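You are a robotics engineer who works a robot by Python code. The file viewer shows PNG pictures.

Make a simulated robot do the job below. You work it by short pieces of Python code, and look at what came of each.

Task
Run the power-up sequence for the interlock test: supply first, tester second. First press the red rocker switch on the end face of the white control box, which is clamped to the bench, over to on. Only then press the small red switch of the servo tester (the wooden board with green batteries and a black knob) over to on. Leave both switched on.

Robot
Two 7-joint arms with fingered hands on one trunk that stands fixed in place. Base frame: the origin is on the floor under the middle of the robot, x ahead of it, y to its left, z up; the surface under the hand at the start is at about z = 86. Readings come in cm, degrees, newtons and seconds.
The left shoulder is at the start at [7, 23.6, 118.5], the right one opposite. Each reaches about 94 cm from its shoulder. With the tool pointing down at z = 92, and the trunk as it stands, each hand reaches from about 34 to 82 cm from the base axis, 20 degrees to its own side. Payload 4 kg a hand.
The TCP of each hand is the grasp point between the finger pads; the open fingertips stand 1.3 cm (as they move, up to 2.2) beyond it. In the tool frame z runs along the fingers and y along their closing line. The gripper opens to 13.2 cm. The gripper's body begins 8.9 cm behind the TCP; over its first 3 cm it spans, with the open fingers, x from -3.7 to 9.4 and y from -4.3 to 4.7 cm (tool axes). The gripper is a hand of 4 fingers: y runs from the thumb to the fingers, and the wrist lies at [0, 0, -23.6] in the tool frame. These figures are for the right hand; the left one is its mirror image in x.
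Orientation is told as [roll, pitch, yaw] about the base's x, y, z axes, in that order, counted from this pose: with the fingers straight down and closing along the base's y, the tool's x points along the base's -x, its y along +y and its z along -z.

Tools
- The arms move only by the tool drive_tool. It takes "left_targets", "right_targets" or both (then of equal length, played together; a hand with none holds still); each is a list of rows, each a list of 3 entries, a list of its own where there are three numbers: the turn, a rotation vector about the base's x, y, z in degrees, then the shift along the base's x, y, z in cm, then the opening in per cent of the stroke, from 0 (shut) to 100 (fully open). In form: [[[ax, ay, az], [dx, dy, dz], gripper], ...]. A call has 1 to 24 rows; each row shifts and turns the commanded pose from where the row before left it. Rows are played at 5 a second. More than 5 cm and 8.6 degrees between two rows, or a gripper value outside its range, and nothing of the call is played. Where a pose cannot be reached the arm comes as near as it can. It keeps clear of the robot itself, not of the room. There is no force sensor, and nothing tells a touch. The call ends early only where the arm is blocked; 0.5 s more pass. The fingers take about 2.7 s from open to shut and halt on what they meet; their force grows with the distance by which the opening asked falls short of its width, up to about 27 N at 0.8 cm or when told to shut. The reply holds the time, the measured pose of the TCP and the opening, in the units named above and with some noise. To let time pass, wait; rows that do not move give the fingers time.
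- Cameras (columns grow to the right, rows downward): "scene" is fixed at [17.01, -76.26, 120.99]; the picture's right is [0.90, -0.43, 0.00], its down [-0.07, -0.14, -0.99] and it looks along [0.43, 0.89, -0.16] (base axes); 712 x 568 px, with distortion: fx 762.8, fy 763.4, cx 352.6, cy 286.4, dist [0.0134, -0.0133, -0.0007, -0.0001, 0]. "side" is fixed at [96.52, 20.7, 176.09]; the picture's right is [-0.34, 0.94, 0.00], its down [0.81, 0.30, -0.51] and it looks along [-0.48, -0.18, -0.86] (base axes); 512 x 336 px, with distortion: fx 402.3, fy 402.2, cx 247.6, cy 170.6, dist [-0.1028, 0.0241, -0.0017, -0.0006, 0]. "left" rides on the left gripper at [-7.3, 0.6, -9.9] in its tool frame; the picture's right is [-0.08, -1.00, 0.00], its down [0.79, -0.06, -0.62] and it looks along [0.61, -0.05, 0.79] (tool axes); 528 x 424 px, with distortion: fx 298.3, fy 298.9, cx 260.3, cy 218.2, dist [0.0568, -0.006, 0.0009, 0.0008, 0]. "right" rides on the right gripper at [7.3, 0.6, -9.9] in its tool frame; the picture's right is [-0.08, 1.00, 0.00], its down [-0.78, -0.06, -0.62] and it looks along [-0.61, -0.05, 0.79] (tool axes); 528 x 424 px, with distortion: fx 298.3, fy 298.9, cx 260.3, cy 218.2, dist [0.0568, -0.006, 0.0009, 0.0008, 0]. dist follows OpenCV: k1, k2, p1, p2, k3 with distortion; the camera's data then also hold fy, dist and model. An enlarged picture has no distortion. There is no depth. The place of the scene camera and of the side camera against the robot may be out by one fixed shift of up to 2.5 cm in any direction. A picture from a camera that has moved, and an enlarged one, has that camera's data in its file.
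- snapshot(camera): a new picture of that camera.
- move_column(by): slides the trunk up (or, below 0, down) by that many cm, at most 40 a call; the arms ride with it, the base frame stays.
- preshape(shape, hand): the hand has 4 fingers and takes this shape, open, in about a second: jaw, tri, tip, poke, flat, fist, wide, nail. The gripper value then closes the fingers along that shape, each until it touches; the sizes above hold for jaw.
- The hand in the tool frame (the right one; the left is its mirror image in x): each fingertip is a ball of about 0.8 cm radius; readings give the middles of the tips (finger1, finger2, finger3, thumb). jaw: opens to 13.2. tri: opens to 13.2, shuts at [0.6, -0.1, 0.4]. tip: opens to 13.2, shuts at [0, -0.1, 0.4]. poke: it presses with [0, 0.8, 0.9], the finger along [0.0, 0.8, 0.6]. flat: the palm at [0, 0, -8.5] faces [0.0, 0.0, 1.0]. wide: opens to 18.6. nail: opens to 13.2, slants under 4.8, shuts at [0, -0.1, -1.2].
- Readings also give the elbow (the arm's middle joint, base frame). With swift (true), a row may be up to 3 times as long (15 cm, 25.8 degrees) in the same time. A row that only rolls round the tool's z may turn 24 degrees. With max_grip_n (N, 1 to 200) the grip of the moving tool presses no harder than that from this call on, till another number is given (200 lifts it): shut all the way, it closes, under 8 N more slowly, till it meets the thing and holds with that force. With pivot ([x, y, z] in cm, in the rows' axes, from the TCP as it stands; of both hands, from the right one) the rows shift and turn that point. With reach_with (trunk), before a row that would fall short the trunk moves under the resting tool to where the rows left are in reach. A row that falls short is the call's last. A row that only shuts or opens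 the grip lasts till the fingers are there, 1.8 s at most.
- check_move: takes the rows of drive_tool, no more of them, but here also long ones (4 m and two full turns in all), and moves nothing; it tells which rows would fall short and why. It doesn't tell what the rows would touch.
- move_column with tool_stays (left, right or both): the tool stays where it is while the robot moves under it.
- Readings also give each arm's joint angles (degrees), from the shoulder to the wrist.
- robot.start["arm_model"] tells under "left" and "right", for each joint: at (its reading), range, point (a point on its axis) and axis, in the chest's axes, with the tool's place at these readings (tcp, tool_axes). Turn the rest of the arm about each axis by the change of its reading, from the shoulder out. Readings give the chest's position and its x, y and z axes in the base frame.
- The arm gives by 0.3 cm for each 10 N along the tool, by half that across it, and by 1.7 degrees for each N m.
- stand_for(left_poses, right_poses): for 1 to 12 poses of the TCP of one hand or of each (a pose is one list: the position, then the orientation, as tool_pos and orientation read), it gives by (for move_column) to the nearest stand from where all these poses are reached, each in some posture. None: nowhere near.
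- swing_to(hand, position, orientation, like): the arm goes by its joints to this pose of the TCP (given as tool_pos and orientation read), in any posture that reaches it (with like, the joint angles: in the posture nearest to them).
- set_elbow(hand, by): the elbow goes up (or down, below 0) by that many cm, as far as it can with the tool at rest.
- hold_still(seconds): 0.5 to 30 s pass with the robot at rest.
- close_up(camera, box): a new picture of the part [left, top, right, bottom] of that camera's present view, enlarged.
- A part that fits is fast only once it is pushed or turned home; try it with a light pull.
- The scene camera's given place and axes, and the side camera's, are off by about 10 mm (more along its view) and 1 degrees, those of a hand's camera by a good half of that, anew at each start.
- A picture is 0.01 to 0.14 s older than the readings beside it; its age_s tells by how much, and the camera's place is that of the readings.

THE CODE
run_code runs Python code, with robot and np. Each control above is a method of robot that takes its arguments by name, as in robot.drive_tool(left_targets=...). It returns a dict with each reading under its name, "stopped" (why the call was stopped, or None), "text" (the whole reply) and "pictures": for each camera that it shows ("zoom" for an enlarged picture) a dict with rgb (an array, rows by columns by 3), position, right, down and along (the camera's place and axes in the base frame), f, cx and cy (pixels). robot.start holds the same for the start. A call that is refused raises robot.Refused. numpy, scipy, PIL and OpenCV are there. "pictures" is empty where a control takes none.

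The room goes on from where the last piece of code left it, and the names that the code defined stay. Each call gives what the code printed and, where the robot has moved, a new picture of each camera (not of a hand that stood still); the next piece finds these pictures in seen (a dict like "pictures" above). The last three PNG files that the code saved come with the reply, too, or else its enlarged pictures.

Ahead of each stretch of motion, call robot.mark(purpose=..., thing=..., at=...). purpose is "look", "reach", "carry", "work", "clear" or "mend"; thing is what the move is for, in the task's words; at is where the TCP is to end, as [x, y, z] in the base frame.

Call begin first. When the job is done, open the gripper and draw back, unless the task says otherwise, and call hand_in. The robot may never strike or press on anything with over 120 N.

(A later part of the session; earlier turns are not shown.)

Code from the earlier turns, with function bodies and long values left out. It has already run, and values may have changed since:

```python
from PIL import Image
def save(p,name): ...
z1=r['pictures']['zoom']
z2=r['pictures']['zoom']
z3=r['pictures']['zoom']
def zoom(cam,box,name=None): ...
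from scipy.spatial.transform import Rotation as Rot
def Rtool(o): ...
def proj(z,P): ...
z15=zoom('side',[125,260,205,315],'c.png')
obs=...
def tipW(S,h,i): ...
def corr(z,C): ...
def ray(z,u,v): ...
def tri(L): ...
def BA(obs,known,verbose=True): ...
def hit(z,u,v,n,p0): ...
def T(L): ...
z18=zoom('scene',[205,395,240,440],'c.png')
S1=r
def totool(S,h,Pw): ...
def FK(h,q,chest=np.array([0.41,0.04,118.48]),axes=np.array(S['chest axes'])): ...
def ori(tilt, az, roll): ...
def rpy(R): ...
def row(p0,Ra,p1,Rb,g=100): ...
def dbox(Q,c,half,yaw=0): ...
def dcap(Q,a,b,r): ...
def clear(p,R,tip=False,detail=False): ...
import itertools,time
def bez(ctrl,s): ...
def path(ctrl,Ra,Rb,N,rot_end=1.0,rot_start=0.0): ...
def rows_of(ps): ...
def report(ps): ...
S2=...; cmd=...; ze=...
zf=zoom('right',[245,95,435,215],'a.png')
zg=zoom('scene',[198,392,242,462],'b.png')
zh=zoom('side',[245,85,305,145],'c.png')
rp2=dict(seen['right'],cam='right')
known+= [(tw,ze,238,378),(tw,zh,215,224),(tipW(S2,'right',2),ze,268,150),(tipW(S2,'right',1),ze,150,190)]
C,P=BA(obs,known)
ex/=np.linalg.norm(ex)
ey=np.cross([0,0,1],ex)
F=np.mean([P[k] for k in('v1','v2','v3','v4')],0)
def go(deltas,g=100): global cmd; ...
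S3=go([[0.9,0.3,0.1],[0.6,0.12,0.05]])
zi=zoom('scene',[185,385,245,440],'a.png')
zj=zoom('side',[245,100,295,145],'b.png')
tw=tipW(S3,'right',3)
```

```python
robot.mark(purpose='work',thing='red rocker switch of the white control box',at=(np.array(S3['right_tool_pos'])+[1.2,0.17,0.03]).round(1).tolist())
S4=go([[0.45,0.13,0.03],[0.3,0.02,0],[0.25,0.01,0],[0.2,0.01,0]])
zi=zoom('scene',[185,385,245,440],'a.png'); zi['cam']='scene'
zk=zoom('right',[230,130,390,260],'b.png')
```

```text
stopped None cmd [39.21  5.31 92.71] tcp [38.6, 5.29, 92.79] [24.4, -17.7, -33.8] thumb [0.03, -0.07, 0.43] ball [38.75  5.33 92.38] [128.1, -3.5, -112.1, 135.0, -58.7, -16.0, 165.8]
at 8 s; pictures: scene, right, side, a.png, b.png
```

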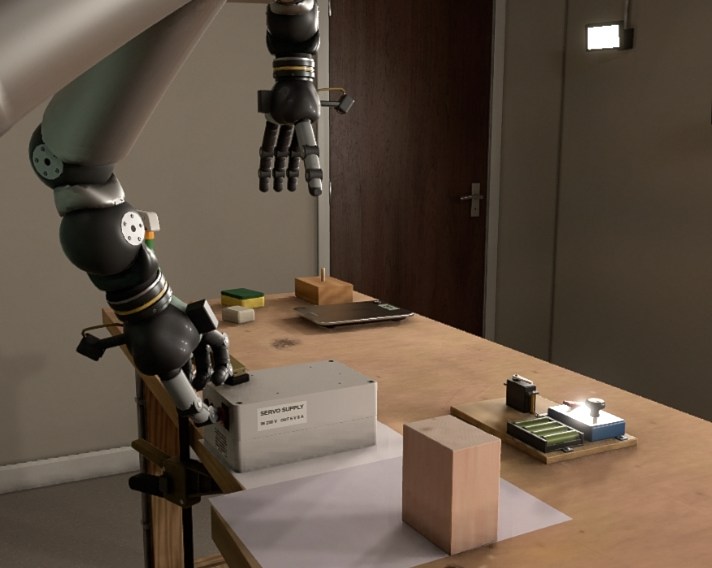

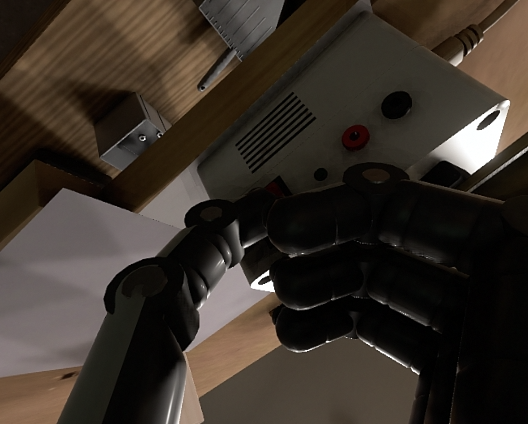

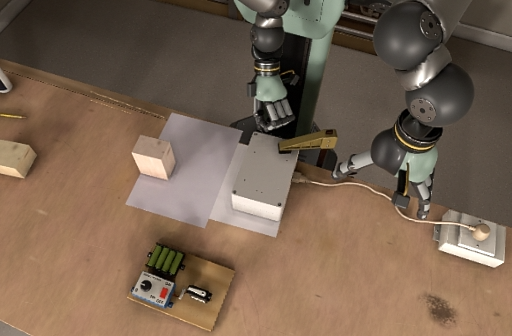

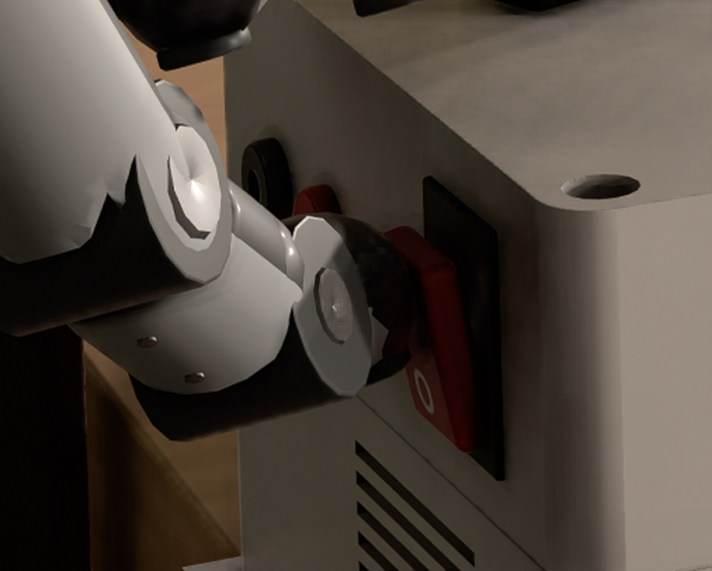

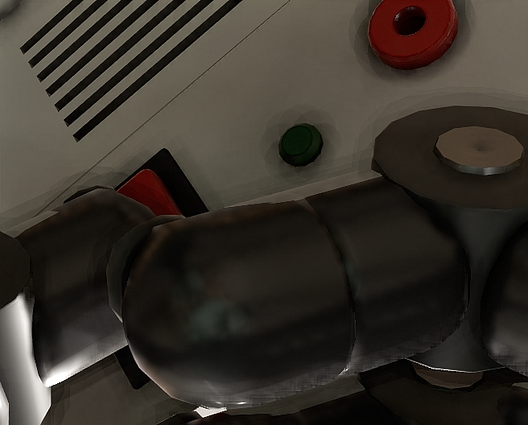

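```python
zk['cam']='right'
print('bezel top -y',T([(zk,137,389),(zi,489,233)]).round(2))
print('bezel bottom +y (plane)',hit(zk,163,149,ex,F-0.12*ex).round(2),'top -y (plane)',hit(zk,137,389,ex,F-0.12*ex).round(2))
print('rocker O end +y',hit(zk,152,171,ex,F-0.4*ex).round(2))
print('led',hit(zk,299,143,ex,F-0.15*ex).round(2),'v2',hit(zk,78,141,ex,F).round(2),P['v2'].round(2))
print('NR now',hit(zi,601,187,[0,0,1],P['NR']).round(2),P['NR'].round(2))
tw=tipW(S4,'right',3); print(tw,proj(corr(zi,C),tw))
zl=zoom('scene',[205,400,235,432],'a.png'); zl['cam']='scene'
im=(np.clip((zl['rgb']/255.)**0.55,0,1)*255).astype(np.uint8); Image.fromarray(im).save('a.png')
zm=zoom('side',[245,100,295,145],'b.png'); zm['cam']='side'
zn=zoom('scene',[180,340,270,440],'c.png')
print(proj(corr(zl,C),tw),proj(corr(zm,C),tw))
```

```text
bezel top -y [40.22  4.36 93.24]
bezel bottom +y (plane) [40.02  6.49 90.47] top -y (plane) [40.12  4.39 93.3 ]
rocker O end +y [39.75  6.21 90.86]
led [39.91  8.04 91.85] v2 [40.19  5.45 89.23] [40.19  5.46 89.25]
NR now [41.13  3.26 93.94] [41.06  3.3  93.94]
[38.74584627  5.32941519 92.38027411] [332.17601727 301.50860143]
[240.87898108 254.84000744] [227.8401848  242.67028884]
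at 8 s; pictures: a.png, b.png, c.png
```

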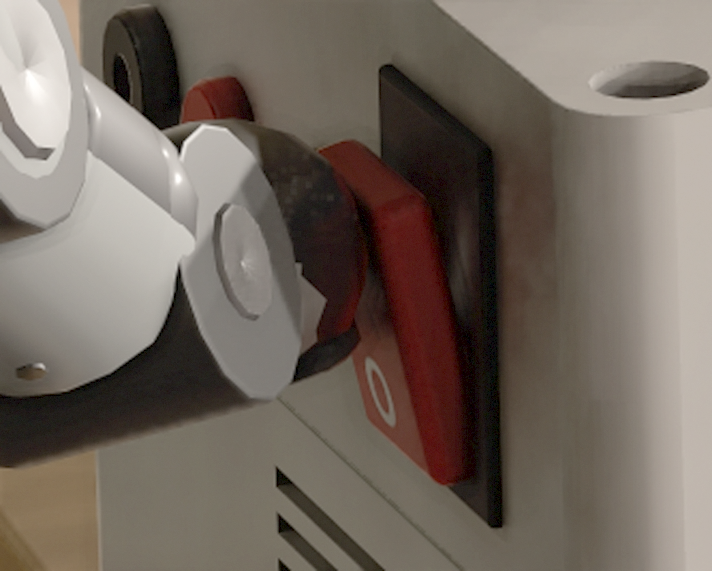

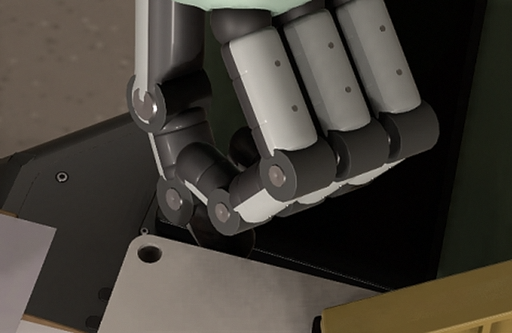

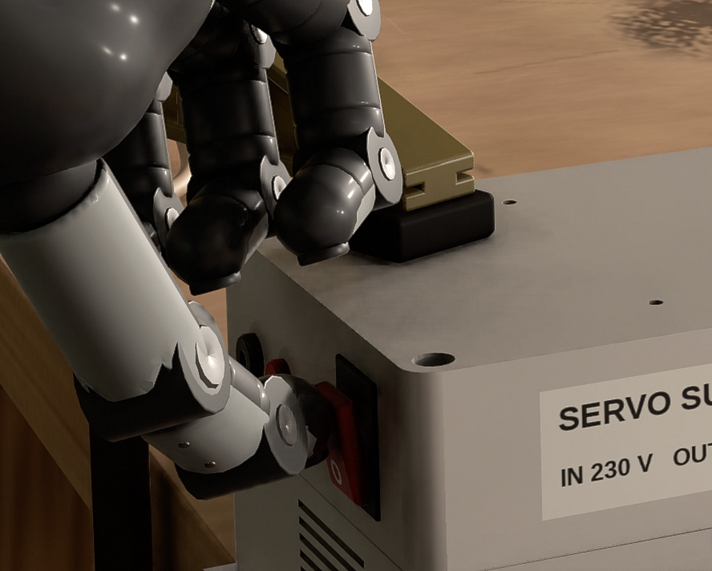

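```python
robot.mark(purpose='work',thing='red rocker switch of the white control box',at=[38.9,5.3,93.0])
S5=go([[0.15,0.01,0.2],[0.15,0.01,0.15]])
zi=zoom('scene',[185,385,245,440],'a.png'); zi['cam']='scene'
zk=zoom('right',[230,130,390,260],'b.png')
```

```text
stopped None cmd [39.51  5.33 93.06] tcp [38.93, 5.38, 92.95] [24.2, -17.7, -33.7] thumb [0.01, -0.18, 0.45] ball [39.06  5.32 92.49] [128.2, -2.9, -112.0, 134.5, -58.5, -15.3, 164.8]
at 9 s; pictures: scene, side, a.png, b.png
```

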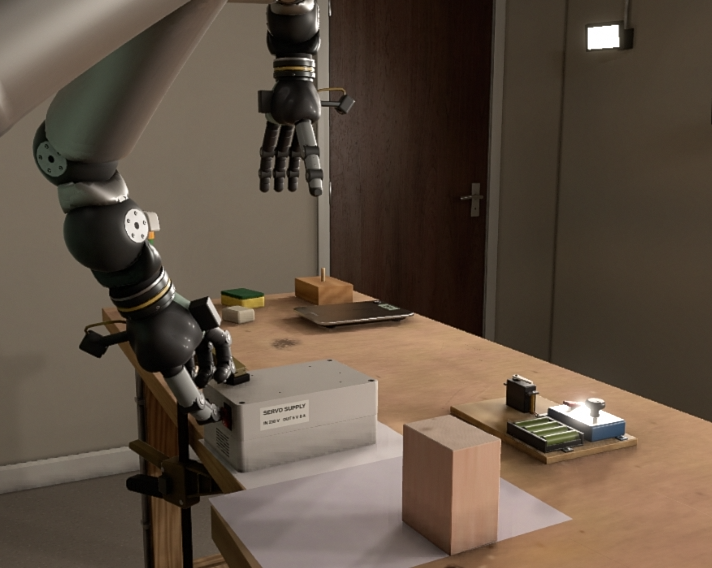

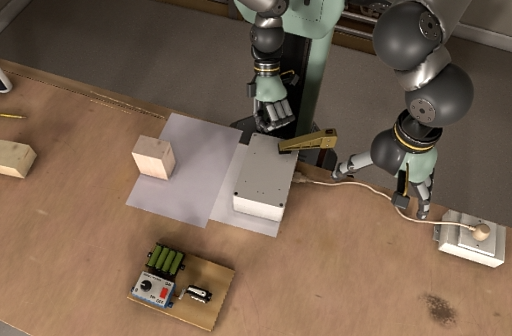

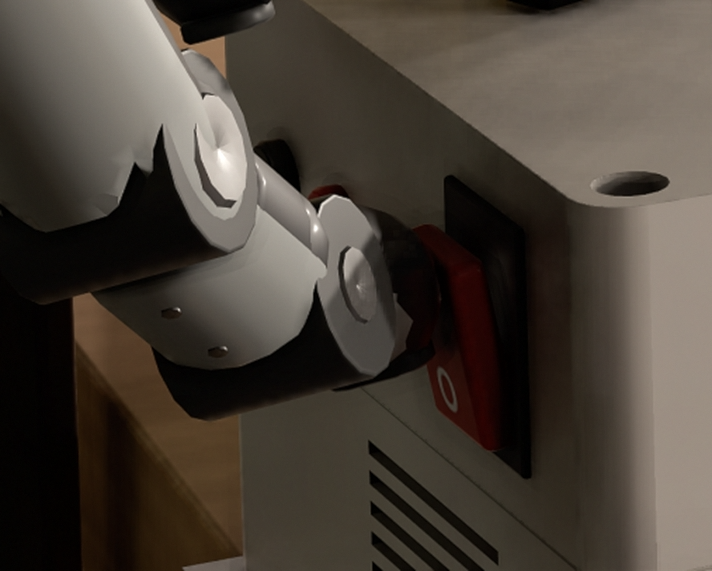

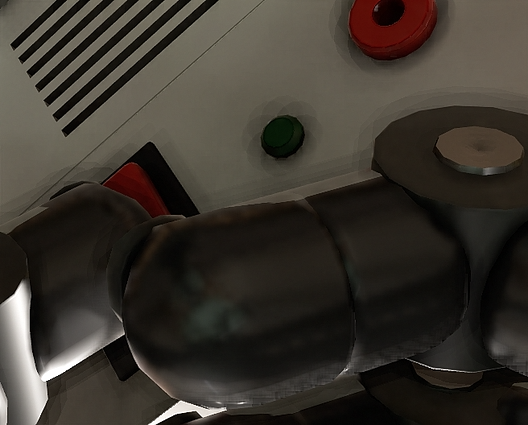

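```python
for s in (S1,S2,S3,S4,S5):
    p,R,_=FK('right',s['right_joint angles'],np.array(s['chest position']),np.array(s['chest axes']))
    print((np.array(s['right_tool_pos'])-p).round(2),np.degrees(Rot.from_matrix(Rtool(s['right_orientation'])@R.T).as_rotvec()).round(2),s['chest position'],s['chest axes'][2])
z4b=zoom('side',[215,110,345,240],'a.png'); z4b['cam']='side'
z1b=zoom('scene',[160,330,300,480],'b.png'); z1b['cam']='scene'
z10b=zoom('scene',[280,340,400,440],'c.png'); z10b['cam']='scene'
```

```text
[ 0.51  0.08 -0.07] [0.   0.23 0.16] [0.41, 0.04, 118.48] [0.0037, 0.0004, 1.0]
[ 0.3   0.03 -0.16] [-0.01  0.2   0.02] [0.41, 0.2, 118.61] [0.0034, 0.001, 1.0]
[ 0.52 -0.12 -0.24] [-0.04  0.2   0.06] [0.4, 0.21, 118.61] [0.0034, 0.0011, 1.0]
[ 0.41 -0.08 -0.04] [0.05 0.27 0.03] [0.24, 0.23, 118.53] [0.0023, 0.0011, 1.0]
[ 0.43 -0.04 -0.14] [-0.07  0.2   0.08] [0.24, 0.21, 118.53] [0.0023, 0.001, 1.0]
at 9 s; pictures: a.png, b.png, c.png
```

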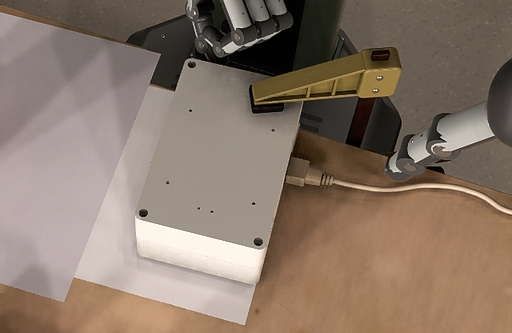

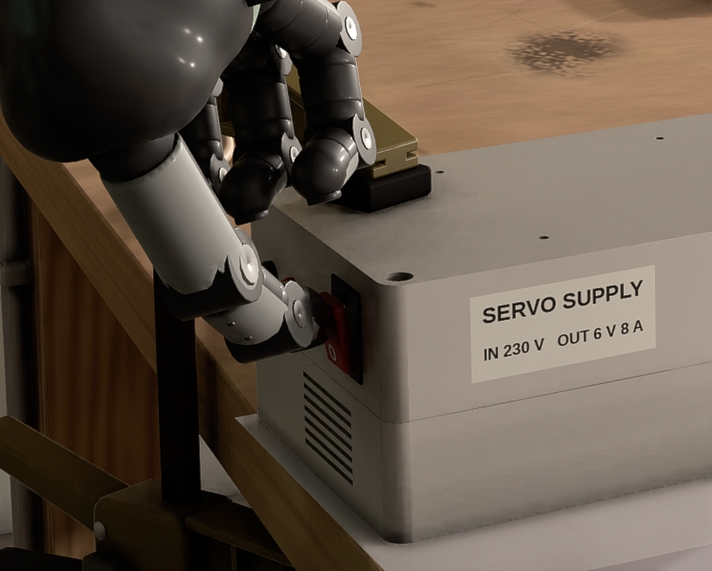

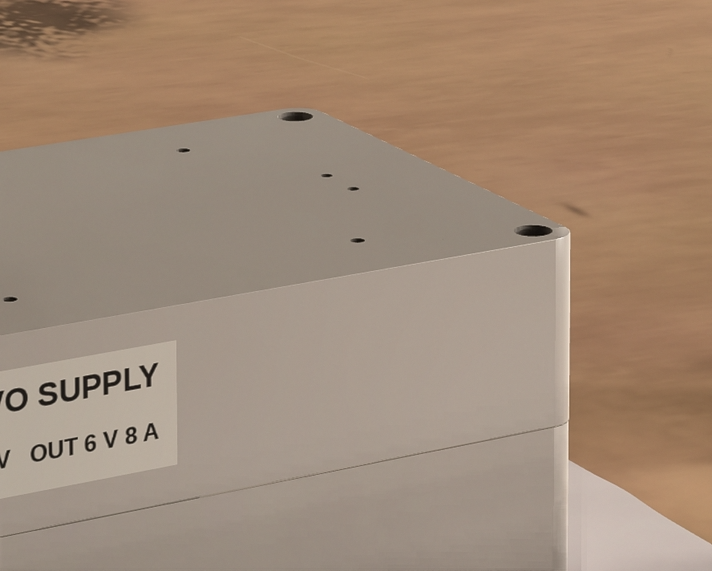

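```python
new={'FR':T([(z4b,143,213),(z10b,533,230)]),'FL':T([(z4b,258,242),(z10b,295,116)]),'NR':T([(z4b,191,65),(z1b,399,276)]),'h5':T([(z4b,190,110),(z1b,543,238)]),'h6':T([(z4b,273,130),(z1b,440,172)])}
for k in new: print(k,(new[k]-P[k]).round(2))
A=np.array([P[k][:2] for k in new]);B=np.array([new[k][:2] for k in new])
a=A-A.mean(0);b=B-B.mean(0); th=np.arctan2((a[:,0]*b[:,1]-a[:,1]*b[:,0]).sum(),(a*b).sum())
Rm=np.array([[np.cos(th),-np.sin(th)],[np.sin(th),np.cos(th)]]); t=B.mean(0)-Rm@A.mean(0)
print('turn',np.degrees(th),'centre',np.linalg.solve(np.eye(2)-Rm,t))
print(S3['pictures'].keys(),S5['pictures'].keys())
rr=robot.close_up(camera='scene',box=[208,395,243,440]); print(rr.keys())
zl=rr['pictures']['zoom']; zl['cam']='scene'
g=lambda im:(np.clip((im/255.)**0.55,0,1)*255).astype(np.uint8)
Image.fromarray(np.hstack([g(z18['rgb'])[:,150:550],g(zl['rgb'])[:,100:560]])).save('a.png')
zk2=zoom('right',[170,160,310,270]); Image.fromarray(g(zk2['rgb'])).save('b.png')
print(S3['right_fingertips'],S4['right_fingertips'],S5['right_fingertips'])
```

```text
FR [ 0.34  0.51 -0.  ]
FL [-0.    0.5  -0.01]
NR [ 0.4  -0.08  0.  ]
h5 [ 0.28  0.12 -0.  ]
h6 [0.06 0.11 0.  ]
turn 1.9308851860896374 centre [42.84426982 14.37825808]
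dict_keys([]) dict_keys([])
dict_keys(['stopped', 'text', '12.71 times; it has an f, cx and cy of its own', 'pictures'])
[[2.23, 1.13, -3.33], [0.02, 1.0, -3.3], [-2.29, 1.08, -3.33], [0.03, 0.04, 0.27]] [[2.23, 1.13, -3.33], [0.02, 1.0, -3.3], [-2.29, 1.08, -3.33], [0.03, -0.07, 0.43]] [[2.23, 1.13, -3.33], [0.02, 1.0, -3.3], [-2.29, 1.08, -3.33], [0.01, -0.18, 0.45]]
at 9 s; pictures: a.png, b.png
```

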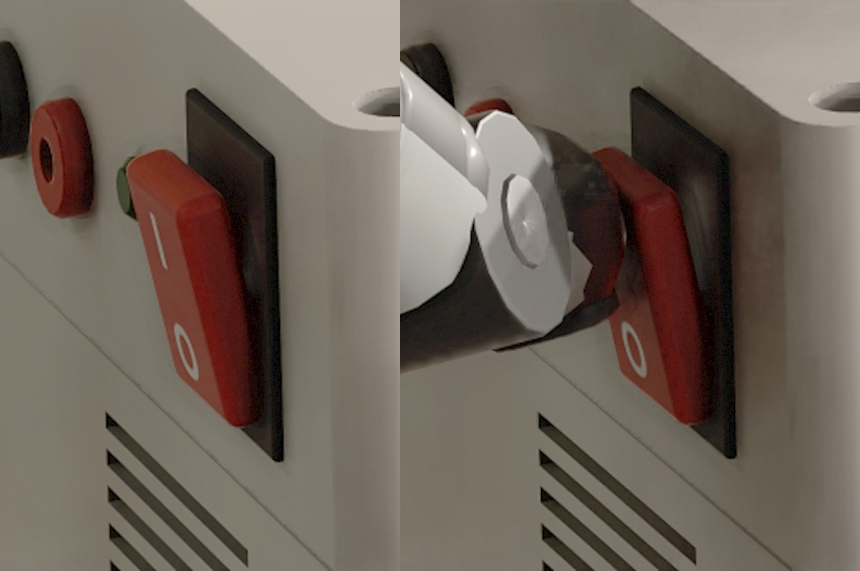

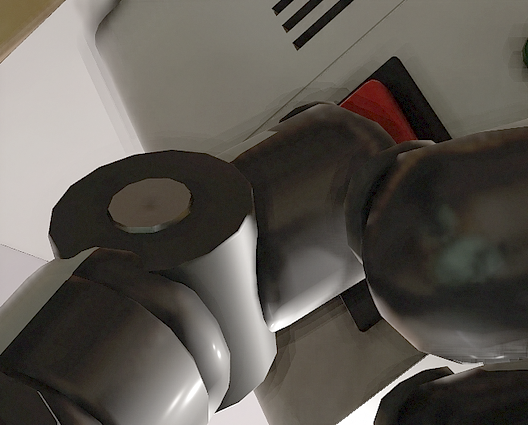

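```python
robot.mark(purpose='mend',thing='red rocker switch of the white control box',at=[38.4,5.4,93.45])
S6=go([[-0.7,-0.02,0.0],[-0.4,0.1,0.4]])
zl=zoom('scene',[203,392,243,440]); zl['cam']='scene'; Image.fromarray(g(zl['rgb'])).save('a.png')
zk2=zoom('right',[170,130,340,270]); Image.fromarray(g(zk2['rgb'])).save('b.png')
print(S6['chest position'],S6['chest axes'],zl['f'],proj(corr(zl,C),tipW(S6,'right',3)))
```

```text
stopped None cmd [38.41  5.41 93.46] tcp [38.2, 5.31, 93.32] [24.6, -18.1, -33.9] thumb [-0.02, 0.26, 0.17] ball [38.4   5.55 93.28] [129.0, -3.7, -110.7, 135.8, -59.7, -15.2, 167.3]
[0.4, 0.19, 118.43] [[1.0, 0.0, -0.0031], [0.0, 1.0, -0.0011], [0.0031, 0.0011, 1.0]] 9084.7 [187.91548544 167.88931144]
at 9 s; pictures: scene, right, side, a.png, b.png
```

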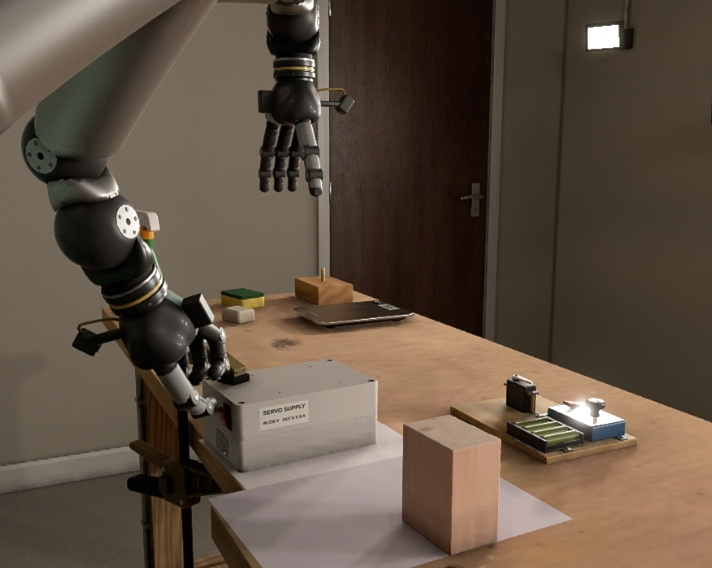

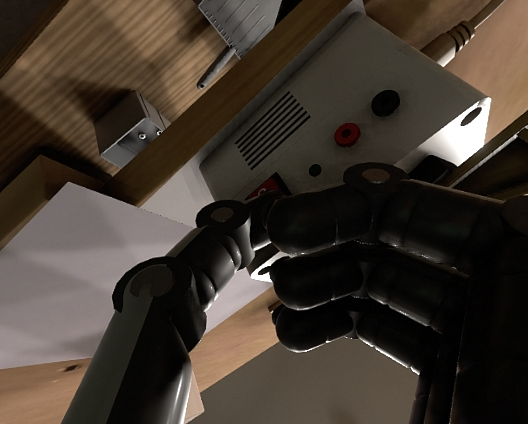

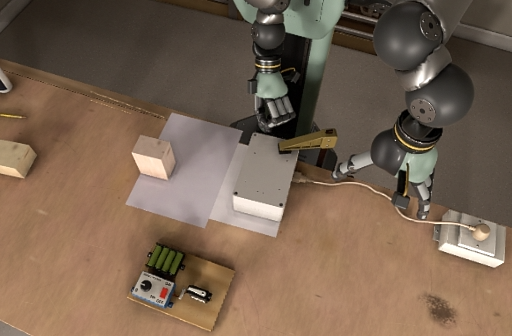

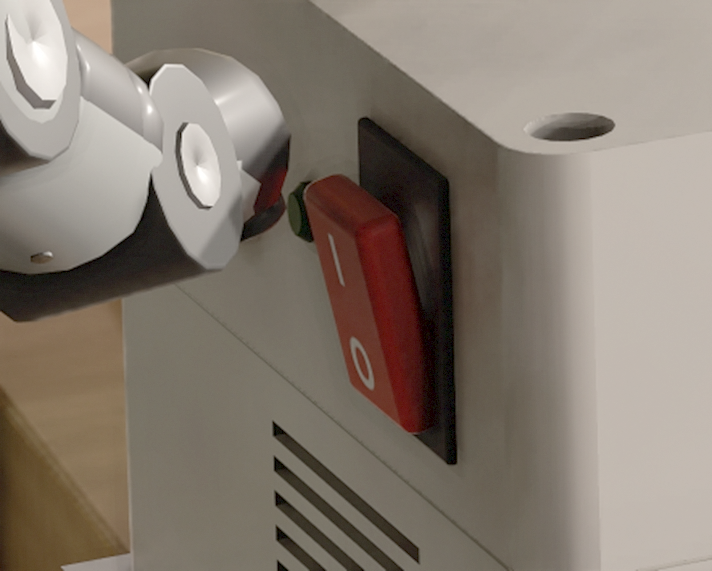

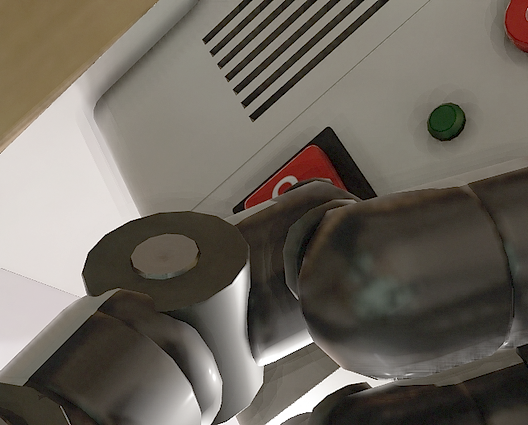

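```python
ex2=np.array([np.cos(np.radians(4.85)),np.sin(np.radians(4.85)),0]); ey2=np.cross([0,0,1],ex2)
def moved(p): q=np.array(p,float); q[:2]=Rm@q[:2]+t; return q
midn=moved([39.6,5.37,92]); print(midn)
for n,uv in dict(top=(332,215),I=(336,260),O=(362,363),bot=(378,408)).items(): print(n,hit(zl,*uv,ey2,midn).round(2))
for y in (5.1,5.3,5.5): print('nail',hit(zl,284,212,[0,1,0],[0,y,0]).round(2))
print('ball front',hit(zl,290,140,[0,1,0],[0,5.55,0]).round(2),'ball top',hit(zl,190,48,[0,1,0],[0,5.7,0]).round(2))
zk2['cam']='right'
print('nail tri',T([(zl,284,212),(zk2,345,190)]).round(2))
```

```text
[39.90536568  5.26580272 92.        ]
top [39.68  5.25 92.72]
I [39.7   5.25 92.28]
O [39.93  5.27 91.22]
bot [40.07  5.28 90.75]
nail [39.18  5.1  92.87]
nail [39.23  5.3  92.8 ]
nail [39.29  5.5  92.73]
ball front [39.38  5.55 93.41] ball top [38.5   5.7  94.39]
nail tri [39.43  6.23 92.39]
at 9 s; pictures: none, as the robot has not moved
```

```python
robot.mark(purpose='work',thing='red rocker switch of the white control box',at=[39.3,5.35,93.3])
S7=go([[0.2,0.0,-0.33],[0.3,0.02,0.0],[0.3,0.02,0.1],[0.25,0.02,0.15]])
zl=zoom('scene',[203,392,243,440]); zl['cam']='scene'; Image.fromarray(g(zl['rgb'])).save('a.png')
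zk2=zoom('right',[170,130,340,270]); Image.fromarray(g(zk2['rgb'])).save('b.png')
print(S7['chest position'],S7['chest axes'])
```

```text
stopped None cmd [39.46  5.47 93.38] tcp [38.9, 5.39, 93.33] [24.4, -18.0, -33.8] thumb [0.0, -0.03, 0.41] ball [39.08  5.44 92.96] [128.4, -2.7, -111.4, 134.7, -59.1, -15.1, 165.0]
[0.36, 0.19, 118.54] [[1.0, 0.0001, -0.0026], [-0.0001, 1.0, -0.0011], [0.0026, 0.0011, 1.0]]
at 11 s; pictures: scene, right, side, a.png, b.png
```

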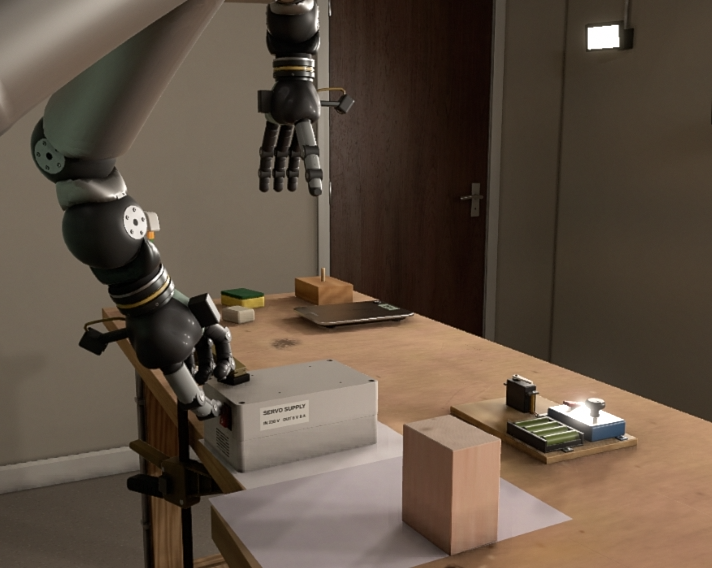

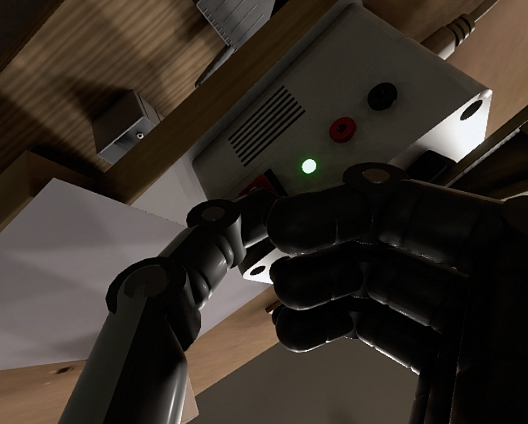

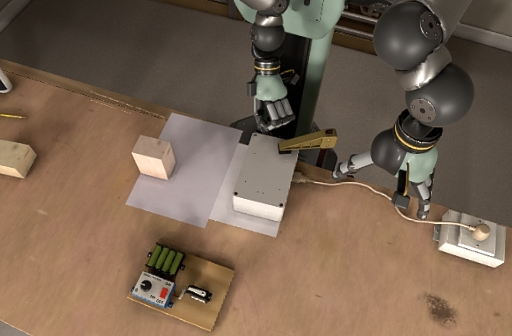

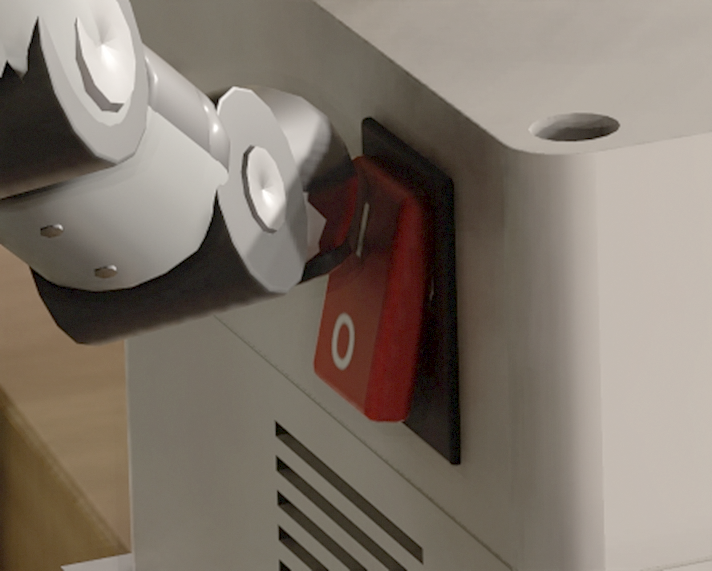

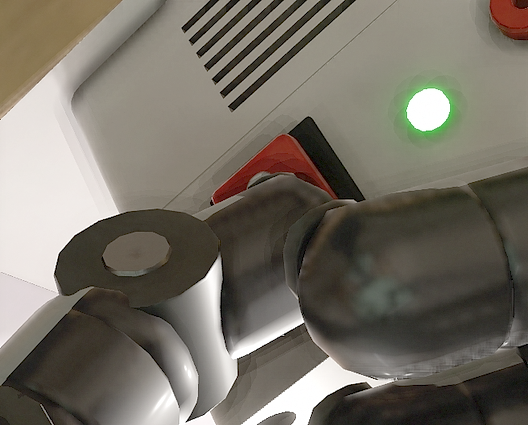

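```python
NAIL=np.array([0.5,0.1,1.3])
CT=np.array([82.82,-2.29,89.66])
for tt,a,ro in [(30,15,45),(30,15,60),(30,15,75),(27,15,60),(25,15,60),(25,15,45)]:
    R2=ori(tt,a,ro); p2=CT-[0,0,0.5]-R2@NAIL
    d=clear(p2,R2,detail=True)
    pre2=CT+[0,0,2.0]-R2@NAIL
    p0=cmd[0]+[-0.9,-0.1,0.3]
    ps=[cmd]+path([p0,p0+[-2.5,-1,11],[52,0,108],[80,-2,103],pre2],cmd[1],R2,19,rot_start=0.1,rot_end=0.95)
    r=robot.check_move(right_targets=rows_of(ps+[(p2-[0,0,0.5],R2)]))
    print((tt,a,ro),(R2.T@[0,0,-1]).round(2),{k:round(float(v),1) for k,v in d.items() if v<4},report(ps),r['text'].split('\n')[0][:200])
```

```text
(30, 15, 45) [0.43 0.25 0.87] {'table': 3.7, 'knob': 1.1, 'tester': 1.3, 'batt': 1.1, 'servo': 0.6} ('step 3.2 rot 5.3', [-0.58, 0.32, 0.72, 2.52, 4.88, 6.66, 7.76, 8.4, 8.76, 8.91, 8.89, 9.04, 9.44, 9.78, 10.45, 9.94, 7.51, 5.42, 3.97, 3.08, 2.33]) every row is in reach
(30, 15, 60) [0.35 0.35 0.87] {'table': 3.6, 'knob': 1.3, 'tester': 1.4, 'batt': 1.0, 'servo': 0.2} ('step 3.2 rot 6.3', [-0.58, 0.32, 0.72, 2.52, 4.88, 6.65, 7.75, 8.39, 8.74, 8.88, 8.86, 8.99, 9.29, 9.64, 9.92, 9.97, 7.51, 5.39, 3.93, 3.05, 2.25]) every row is in reach
(30, 15, 75) [0.25 0.43 0.87] {'table': 3.6, 'knob': 1.5, 'tester': 1.4, 'batt': 1.0, 'servo': 0.3} ('step 3.2 rot 7.4', [-0.58, 0.32, 0.72, 2.51, 4.87, 6.64, 7.73, 8.37, 8.72, 8.86, 8.83, 8.94, 9.23, 9.54, 9.63, 10.0, 7.53, 5.38, 3.92, 3.01, 2.15]) every row is in reach
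(27, 15, 60) [0.32 0.32 0.89] {'table': 3.9, 'knob': 1.3, 'tester': 1.4, 'batt': 1.3, 'servo': 0.3} ('step 3.2 rot 6.3', [-0.58, 0.32, 0.72, 2.52, 4.88, 6.66, 7.75, 8.39, 8.74, 8.88, 8.86, 8.99, 9.43, 9.8, 10.19, 9.96, 7.51, 5.39, 3.93, 3.05, 2.27]) every row is in reach
(25, 15, 60) [0.3  0.3  0.91] {'knob': 1.3, 'tester': 1.4, 'batt': 1.4, 'servo': 0.3} ('step 3.2 rot 6.3', [-0.58, 0.32, 0.72, 2.52, 4.88, 6.66, 7.75, 8.39, 8.74, 8.88, 8.86, 9.0, 9.53, 9.9, 10.38, 9.96, 7.51, 5.39, 3.94, 3.05, 2.28]) every row is in reach
(25, 15, 45) [0.37 0.21 0.91] {'knob': 1.0, 'tester': 1.3, 'batt': 1.5, 'servo': 0.6} ('step 3.2 rot 5.3', [-0.58, 0.32, 0.72, 2.52, 4.89, 6.67, 7.76, 8.4, 8.76, 8.91, 8.88, 9.05, 9.65, 10.03, 10.87, 9.92, 7.49, 5.41, 3.97, 3.07, 2.35]) every row is in reach
at 11 s; pictures: scene, side
```

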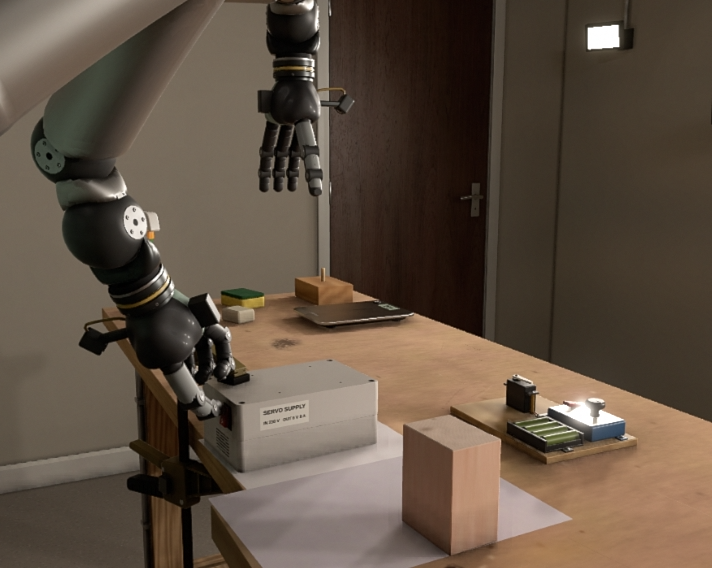

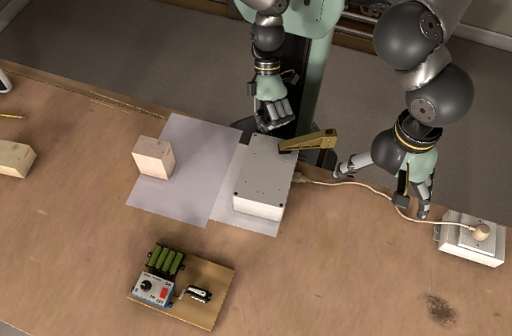

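```python
print('horn tip',T([(z15,399,168),(z2,187,115)]).round(2),'flange screw',T([(z3,430,253),(z2,189,160)]).round(2))
best=[]
for tt,a,ro in itertools.product((24,27,30,33),(15,25,35,45),(30,45,60,75)):
    R2=ori(tt,a,ro); p2=CT-[0,0,0.5]-R2@NAIL
    d=clear(p2,R2,detail=True); best.append((min(d.values()),tt,a,ro,d))
best.sort(key=lambda x:-x[0])
for m,tt,a,ro,d in best[:12]:
    R2=ori(tt,a,ro); p2=CT-[0,0,0.5]-R2@NAIL; pre2=CT+[0,0,2.0]-R2@NAIL
    ps=[cmd]+path([p0,p0+[-2.5,-1,11],[52,0,108],[80,-2,103],pre2],cmd[1],R2,17,rot_start=0.1,rot_end=0.95)
    r=robot.check_move(right_targets=rows_of(ps+[(p2-[0,0,0.5],R2),(p2+[1.5,0,-0.5],R2)]))
    print((tt,a,ro),(R2.T@[0,0,-1]).round(2),{k:round(float(v),1) for k,v in d.items() if v<3},report(ps)[0],r['text'].split('\n')[0][:120])
```

```text
horn tip [81.09  2.78 91.19] flange screw [81.05  2.53 89.88]
(27, 35, 75) [0.35 0.29 0.89] {'knob': 1.1, 'tester': 1.4, 'batt': 1.3, 'servo': 1.1} step 3.6 rot 8.2 every row is in reach
(30, 35, 75) [0.38 0.32 0.87] {'knob': 1.1, 'tester': 1.3, 'batt': 1.0, 'servo': 1.1} step 3.6 rot 8.2 every row is in reach
(24, 45, 75) [0.35 0.2  0.91] {'knob': 1.0, 'tester': 1.3, 'batt': 1.6, 'servo': 1.4} step 3.7 rot 8.1 right hand would fall short: row 19, 20 (row 19: joint 3 at its end (1 is at the shoulder); short by 1.1 cm and 0.0 degr
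(24, 35, 75) [0.31 0.26 0.91] {'knob': 1.2, 'tester': 1.4, 'batt': 1.5, 'servo': 1.0} step 3.6 rot 8.2 right hand would fall short: row 20 (row 20: joint 3 at its end (1 is at the shoulder); short by 1.3 cm and 0.0 degrees;
(27, 45, 75) [0.39 0.23 0.89] {'knob': 0.9, 'tester': 1.3, 'batt': 1.4, 'servo': 1.5} step 3.7 rot 8.1 right hand would fall short: row 20 (row 20: joint 3 at its end (1 is at the shoulder); short by 0.7 cm and 0.0 degrees;
(33, 15, 30) [0.53 0.14 0.84] {'knob': 0.9, 'tester': 1.1, 'batt': 1.2, 'servo': 1.0} step 3.6 rot 4.8 every row is in reach
(30, 15, 30) [0.48 0.13 0.87] {'knob': 0.9, 'tester': 1.1, 'batt': 1.4, 'servo': 1.0} step 3.7 rot 4.8 every row is in reach
(27, 15, 30) [0.44 0.12 0.89] {'knob': 0.9, 'tester': 1.2, 'batt': 1.6, 'servo': 1.0} step 3.7 rot 4.8 every row is in reach
(24, 35, 60) [0.37 0.17 0.91] {'knob': 0.9, 'tester': 1.3, 'batt': 1.6, 'servo': 1.0} step 3.7 rot 7.0 right hand would fall short: row 20 (row 20: joint 3 at its end (1 is at the shoulder); short by 1.4 cm and 0.0 degrees;
(24, 15, 30) [0.39 0.11 0.91] {'knob': 0.9, 'tester': 1.2, 'batt': 1.8, 'servo': 1.0} step 3.7 rot 4.8 right hand would fall short: row 20 (row 20: joint 3 at its end (1 is at the shoulder); short by 1.5 cm and 0.0 degrees;
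(30, 45, 75) [0.43 0.25 0.87] {'knob': 0.9, 'tester': 1.3, 'batt': 1.1, 'servo': 1.6} step 3.6 rot 8.1 every row is in reach
(24, 25, 45) [0.38 0.14 0.91] {'knob': 0.9, 'tester': 1.2, 'batt': 1.7, 'servo': 1.0} step 3.7 rot 5.9 right hand would fall short: row 20 (row 20: joint 3 at its end (1 is at the shoulder); short by 1.0 cm and 0.0 degrees;
at 11 s; pictures: scene, side
```

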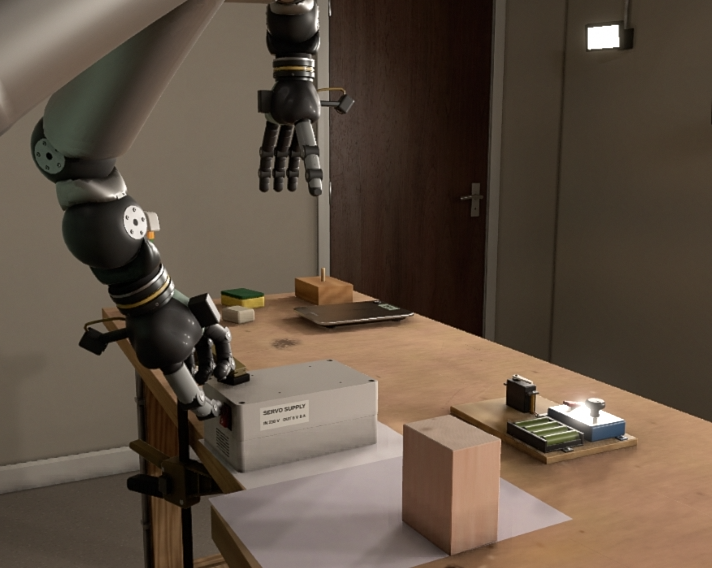

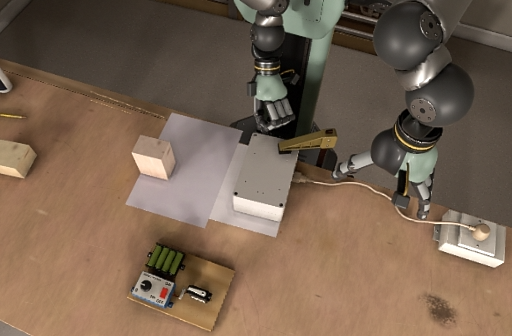

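```python
R2=ori(29,24,50); p2=CT-[0,0,0.5]-R2@NAIL; pre2=CT+[0,0,1.3]-R2@NAIL
ps=[cmd]+path([p0,p0+[-2.5,-1,11],[52,0,107],[80.5,-2.2,103],pre2],cmd[1],R2,17,rot_start=0.1,rot_end=0.93)
print({k:round(float(v),1) for k,v in clear(p2,R2,detail=True).items()},report(ps))
r=robot.check_move(right_targets=rows_of(ps+[(p2-[0,0,0.5],R2)])); print(r['text'].split('\n')[0])
if 'every row' in r['text']:
    robot.mark(purpose='reach',thing='small red switch of the servo tester',at=pre2.round(1).tolist())
    S8=robot.drive_tool(right_targets=rows_of(ps)); print(S8['text']); cmd=(pre2.copy(),R2.copy()); print(pre2,rpy(R2))
    zs=zoom('scene',[540,365,620,429]); zs['cam']='scene'; Image.fromarray(g(zs['rgb'])).save('a.png')
    zt=zoom('side',[135,268,200,315]); zt['cam']='side'; Image.fromarray(g(zt['rgb'])).save('b.png')
    zu=zoom('scene',[200,385,260,440],'c.png')
    tw=tipW(S8,'right',3); print(tw,proj(corr(zs,C),tw),proj(corr(zt,C),tw),'CT',proj(corr(zs,C),CT),proj(corr(zt,C),CT))
```

```text
{'box': 15.9, 'table': 3.9, 'pad': 29.7, 'arm': 30.1, 'bar': 36.5, 'jack': 35.0, 'block': 14.1, 'knob': 0.9, 'tester': 1.2, 'batt': 1.3, 'servo': 0.9} ('step 3.7 rot 6.4', [-0.58, 0.32, 0.82, 2.91, 5.42, 7.01, 7.88, 8.32, 8.51, 8.49, 8.8, 9.19, 9.99, 10.59, 7.92, 5.45, 3.82, 2.65, 1.65])
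every row is in reach
time: 15.1
left_tool_pos: [59.33, 31.69, 116.13]
left_orientation: [-0.1, -0.2, 0.0]
left_width: 13.2
left_shape: jaw
left_fingertips: [[-2.3, 7.41, 0.52], [0.01, 7.45, 0.49], [2.27, 7.33, 0.46], [-0.06, -7.6, 0.37]]
left_joint angles: [143.4, 20.6, -146.5, 69.2, -84.0, 55.3, -154.0]
left_elbow: [28.57, 34.12, 143.49]
right_tool_pos: [82.35, -2.07, 92.43]
right_orientation: [-13.6, -26.0, 53.0]
right_width: 0.0
right_shape: poke
right_fingertips: [[2.23, 1.13, -3.33], [0.02, 1.0, -3.3], [-2.29, 1.08, -3.33], [0.0, -0.03, 0.41]]
right_joint angles: [101.6, -1.7, -126.8, 40.1, -43.7, 22.1, 8.1]
right_elbow: [41.5, -20.08, 123.57]
right joints allow a turn about the tool's z of: [220.0, -200.0]
trunk travel left (down, up): [-66.4, 27.5]
chest position: [0.52, 0.11, 118.51]
chest axes: [[1.0, 0.0, -0.0046], [0.0, 1.0, -0.0009], [0.0046, 0.0009, 1.0]]
[82.5857386  -2.25275667 92.33613027] [-13.65777453 -25.83264522  53.14626825]
[82.55355397 -2.00852209 92.0781673 ] [227.21042175 165.55636869] [237.8823692  125.27418404] CT [247.00584182 331.06311434] [239.90978962 149.84879212]
at 15 s; pictures: scene, right, side, a.png, b.png, c.png
```

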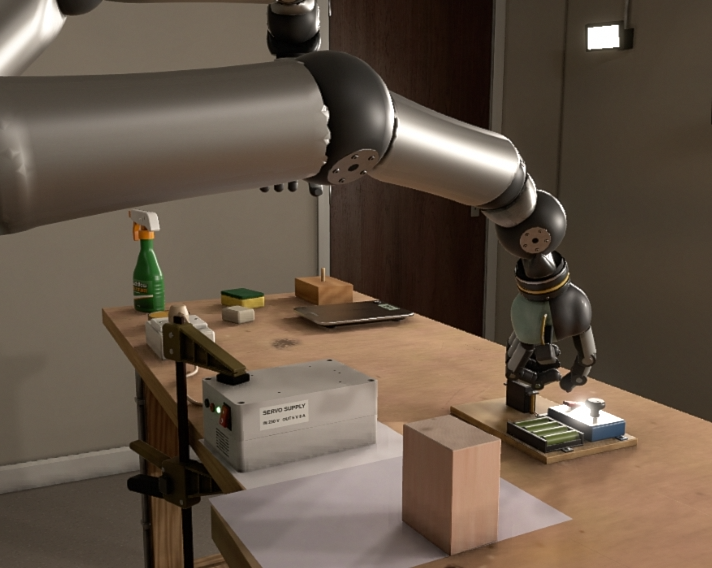

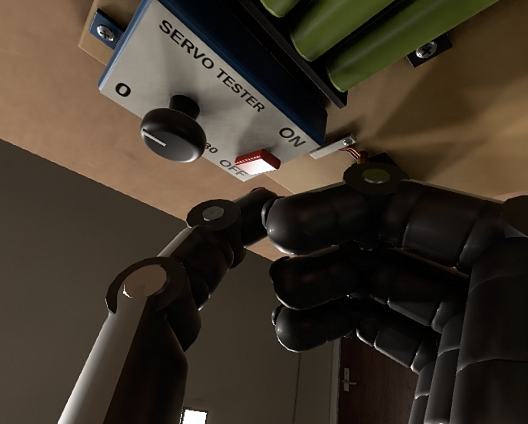

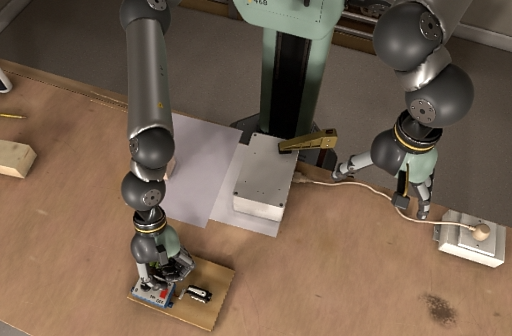

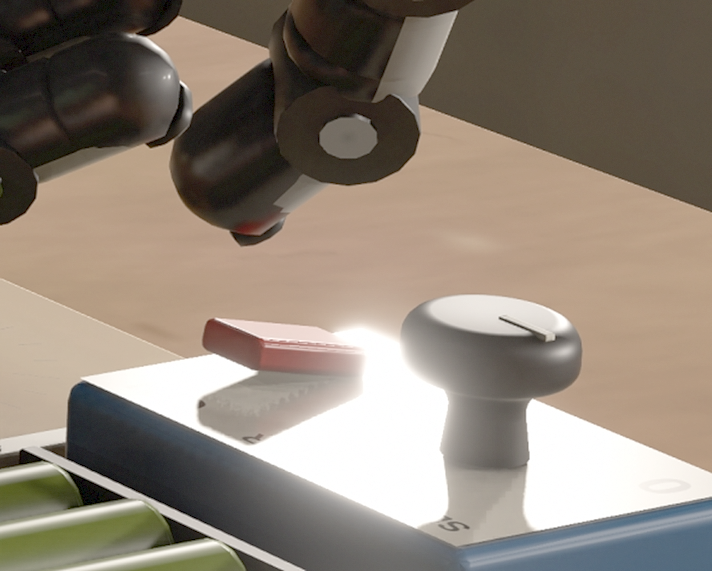

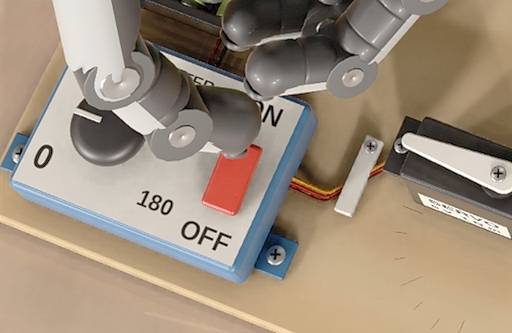

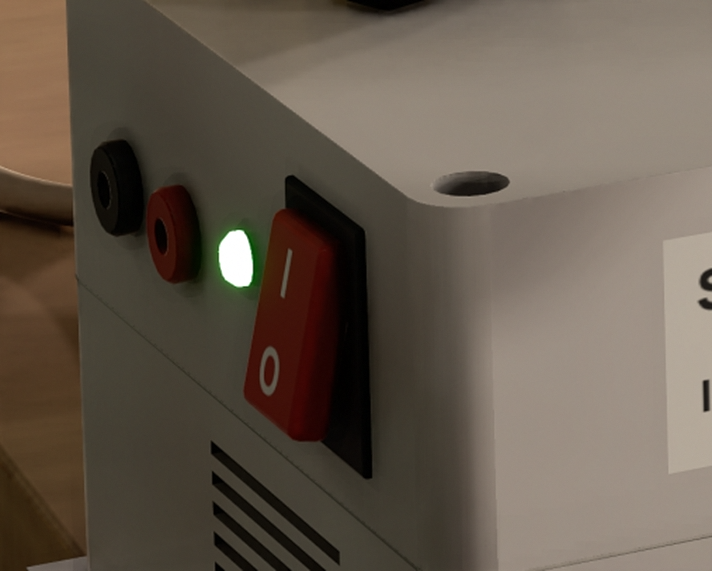

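```python
zv=zoom('right',[220,135,310,207]); zv['cam']='right'; Image.fromarray(g(zv['rgb'])).save('a.png')
zw=zoom('side',[150,280,178,301]); zw['cam']='side'; Image.fromarray(g(zw['rgb'])).save('b.png')
print('nail',T([(zs,245,245),(zt,232,153)]).round(2),'ball',T([(zs,232,168),(zt,232,120)]).round(2))
print('model nail',(np.array(S8['right_tool_pos'])+Rtool(S8['right_orientation'])@np.array([0.5,-0.05,1.42])).round(2))
for n,a,b in [('r1',(263,339),None),('r2',(215,319),(262,148)),('r3',(363,348),(203,204)),('r4',(315,327),(235,214))]:
    print(n,P[n].round(2),None if b is None else T([(zs,*a),(zt,*b)]).round(2),proj(corr(zv,C),P[n]).round(0))
print(proj(corr(zv,C),CT))
```

```text
nail [83.08 -2.06 90.84] ball [82.47 -2.23 92.11]
model nail [82.75 -2.18 90.98]
r1 [82.55 -2.86 89.73] None [254. 109.]
r2 [82.48 -1.75 89.71] [82.61 -1.72 89.7 ] [363. 180.]
r3 [84.64 -2.76 89.27] [84.63 -2.72 89.27] [102. 160.]
r4 [84.64 -1.66 89.28] [84.6  -1.69 89.28] [198. 225.]
[284.43376341 153.34275128]
at 15 s; pictures: a.png, b.png
```

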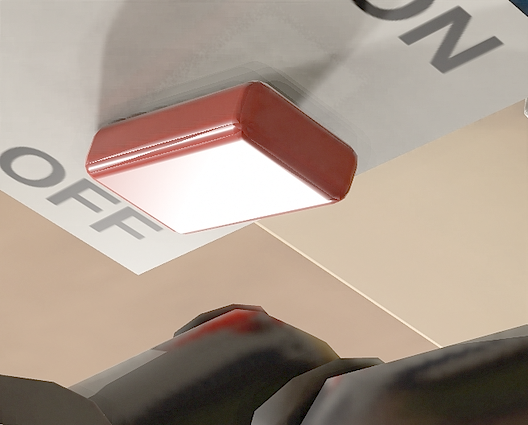

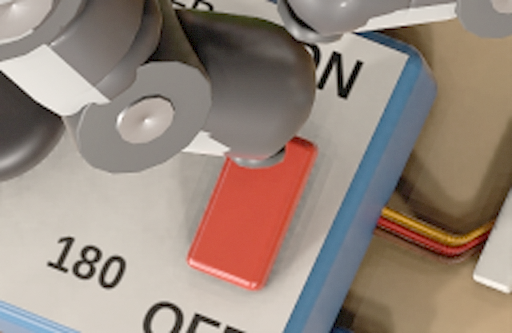

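```python
q={n:T([(zs,*a),(zv,*b)]) for n,a,b in [('r1',(263,339),(243,132)),('r2',(215,319),(343,201)),('r3',(363,348),(87,171)),('r4',(315,327),(180,234)),('nail',(245,245),(238,305))]}
for k,v in q.items(): print(k,v.round(2))
on=(q['r1']+q['r2'])/2; off=(q['r3']+q['r4'])/2
tgt=on+(off-on)*0.14; print('target',tgt.round(2),'delta',(tgt-q['nail']).round(2))
```

```text
r1 [82.84 -2.66 89.67]
r2 [82.92 -1.52 89.6 ]
r3 [84.61 -2.82 89.36]
r4 [84.72 -1.7  89.31]
nail [82.74 -2.39 91.04]
target [83.13 -2.11 89.59] delta [ 0.39  0.27 -1.45]
at 15 s; pictures: none, as the robot has not moved
```

```python
robot.mark(purpose='work',thing='small red switch of the servo tester',at=[82.5,-2.1,90.5])
S9=go([[0.04,0.06,-0.65],[0.01,0.02,-0.5],[0,0,-0.35],[0,0,-0.25],[0,0,-0.2]])
zs=zoom('scene',[540,375,620,439]); zs['cam']='scene'; Image.fromarray(g(zs['rgb'])).save('a.png')
zv=zoom('right',[190,140,330,252]); zv['cam']='right'; Image.fromarray(g(zv['rgb'])).save('b.png')
zt=zoom('side',[135,268,220,320]); zt['cam']='side'; Image.fromarray(g(zt['rgb'])).save('c.png')
```

```text
stopped None cmd [82.64 -2.17 90.39] tcp [82.5, -2.26, 90.95] [-13.8, -26.2, 53.1] thumb [-0.08, 0.16, 0.32] ball [82.57 -2.03 90.67] [99.7, -1.9, -127.0, 39.1, -42.6, 21.1, 7.9]
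at 17 s; pictures: scene, right, side, a.png, b.png, c.png
```

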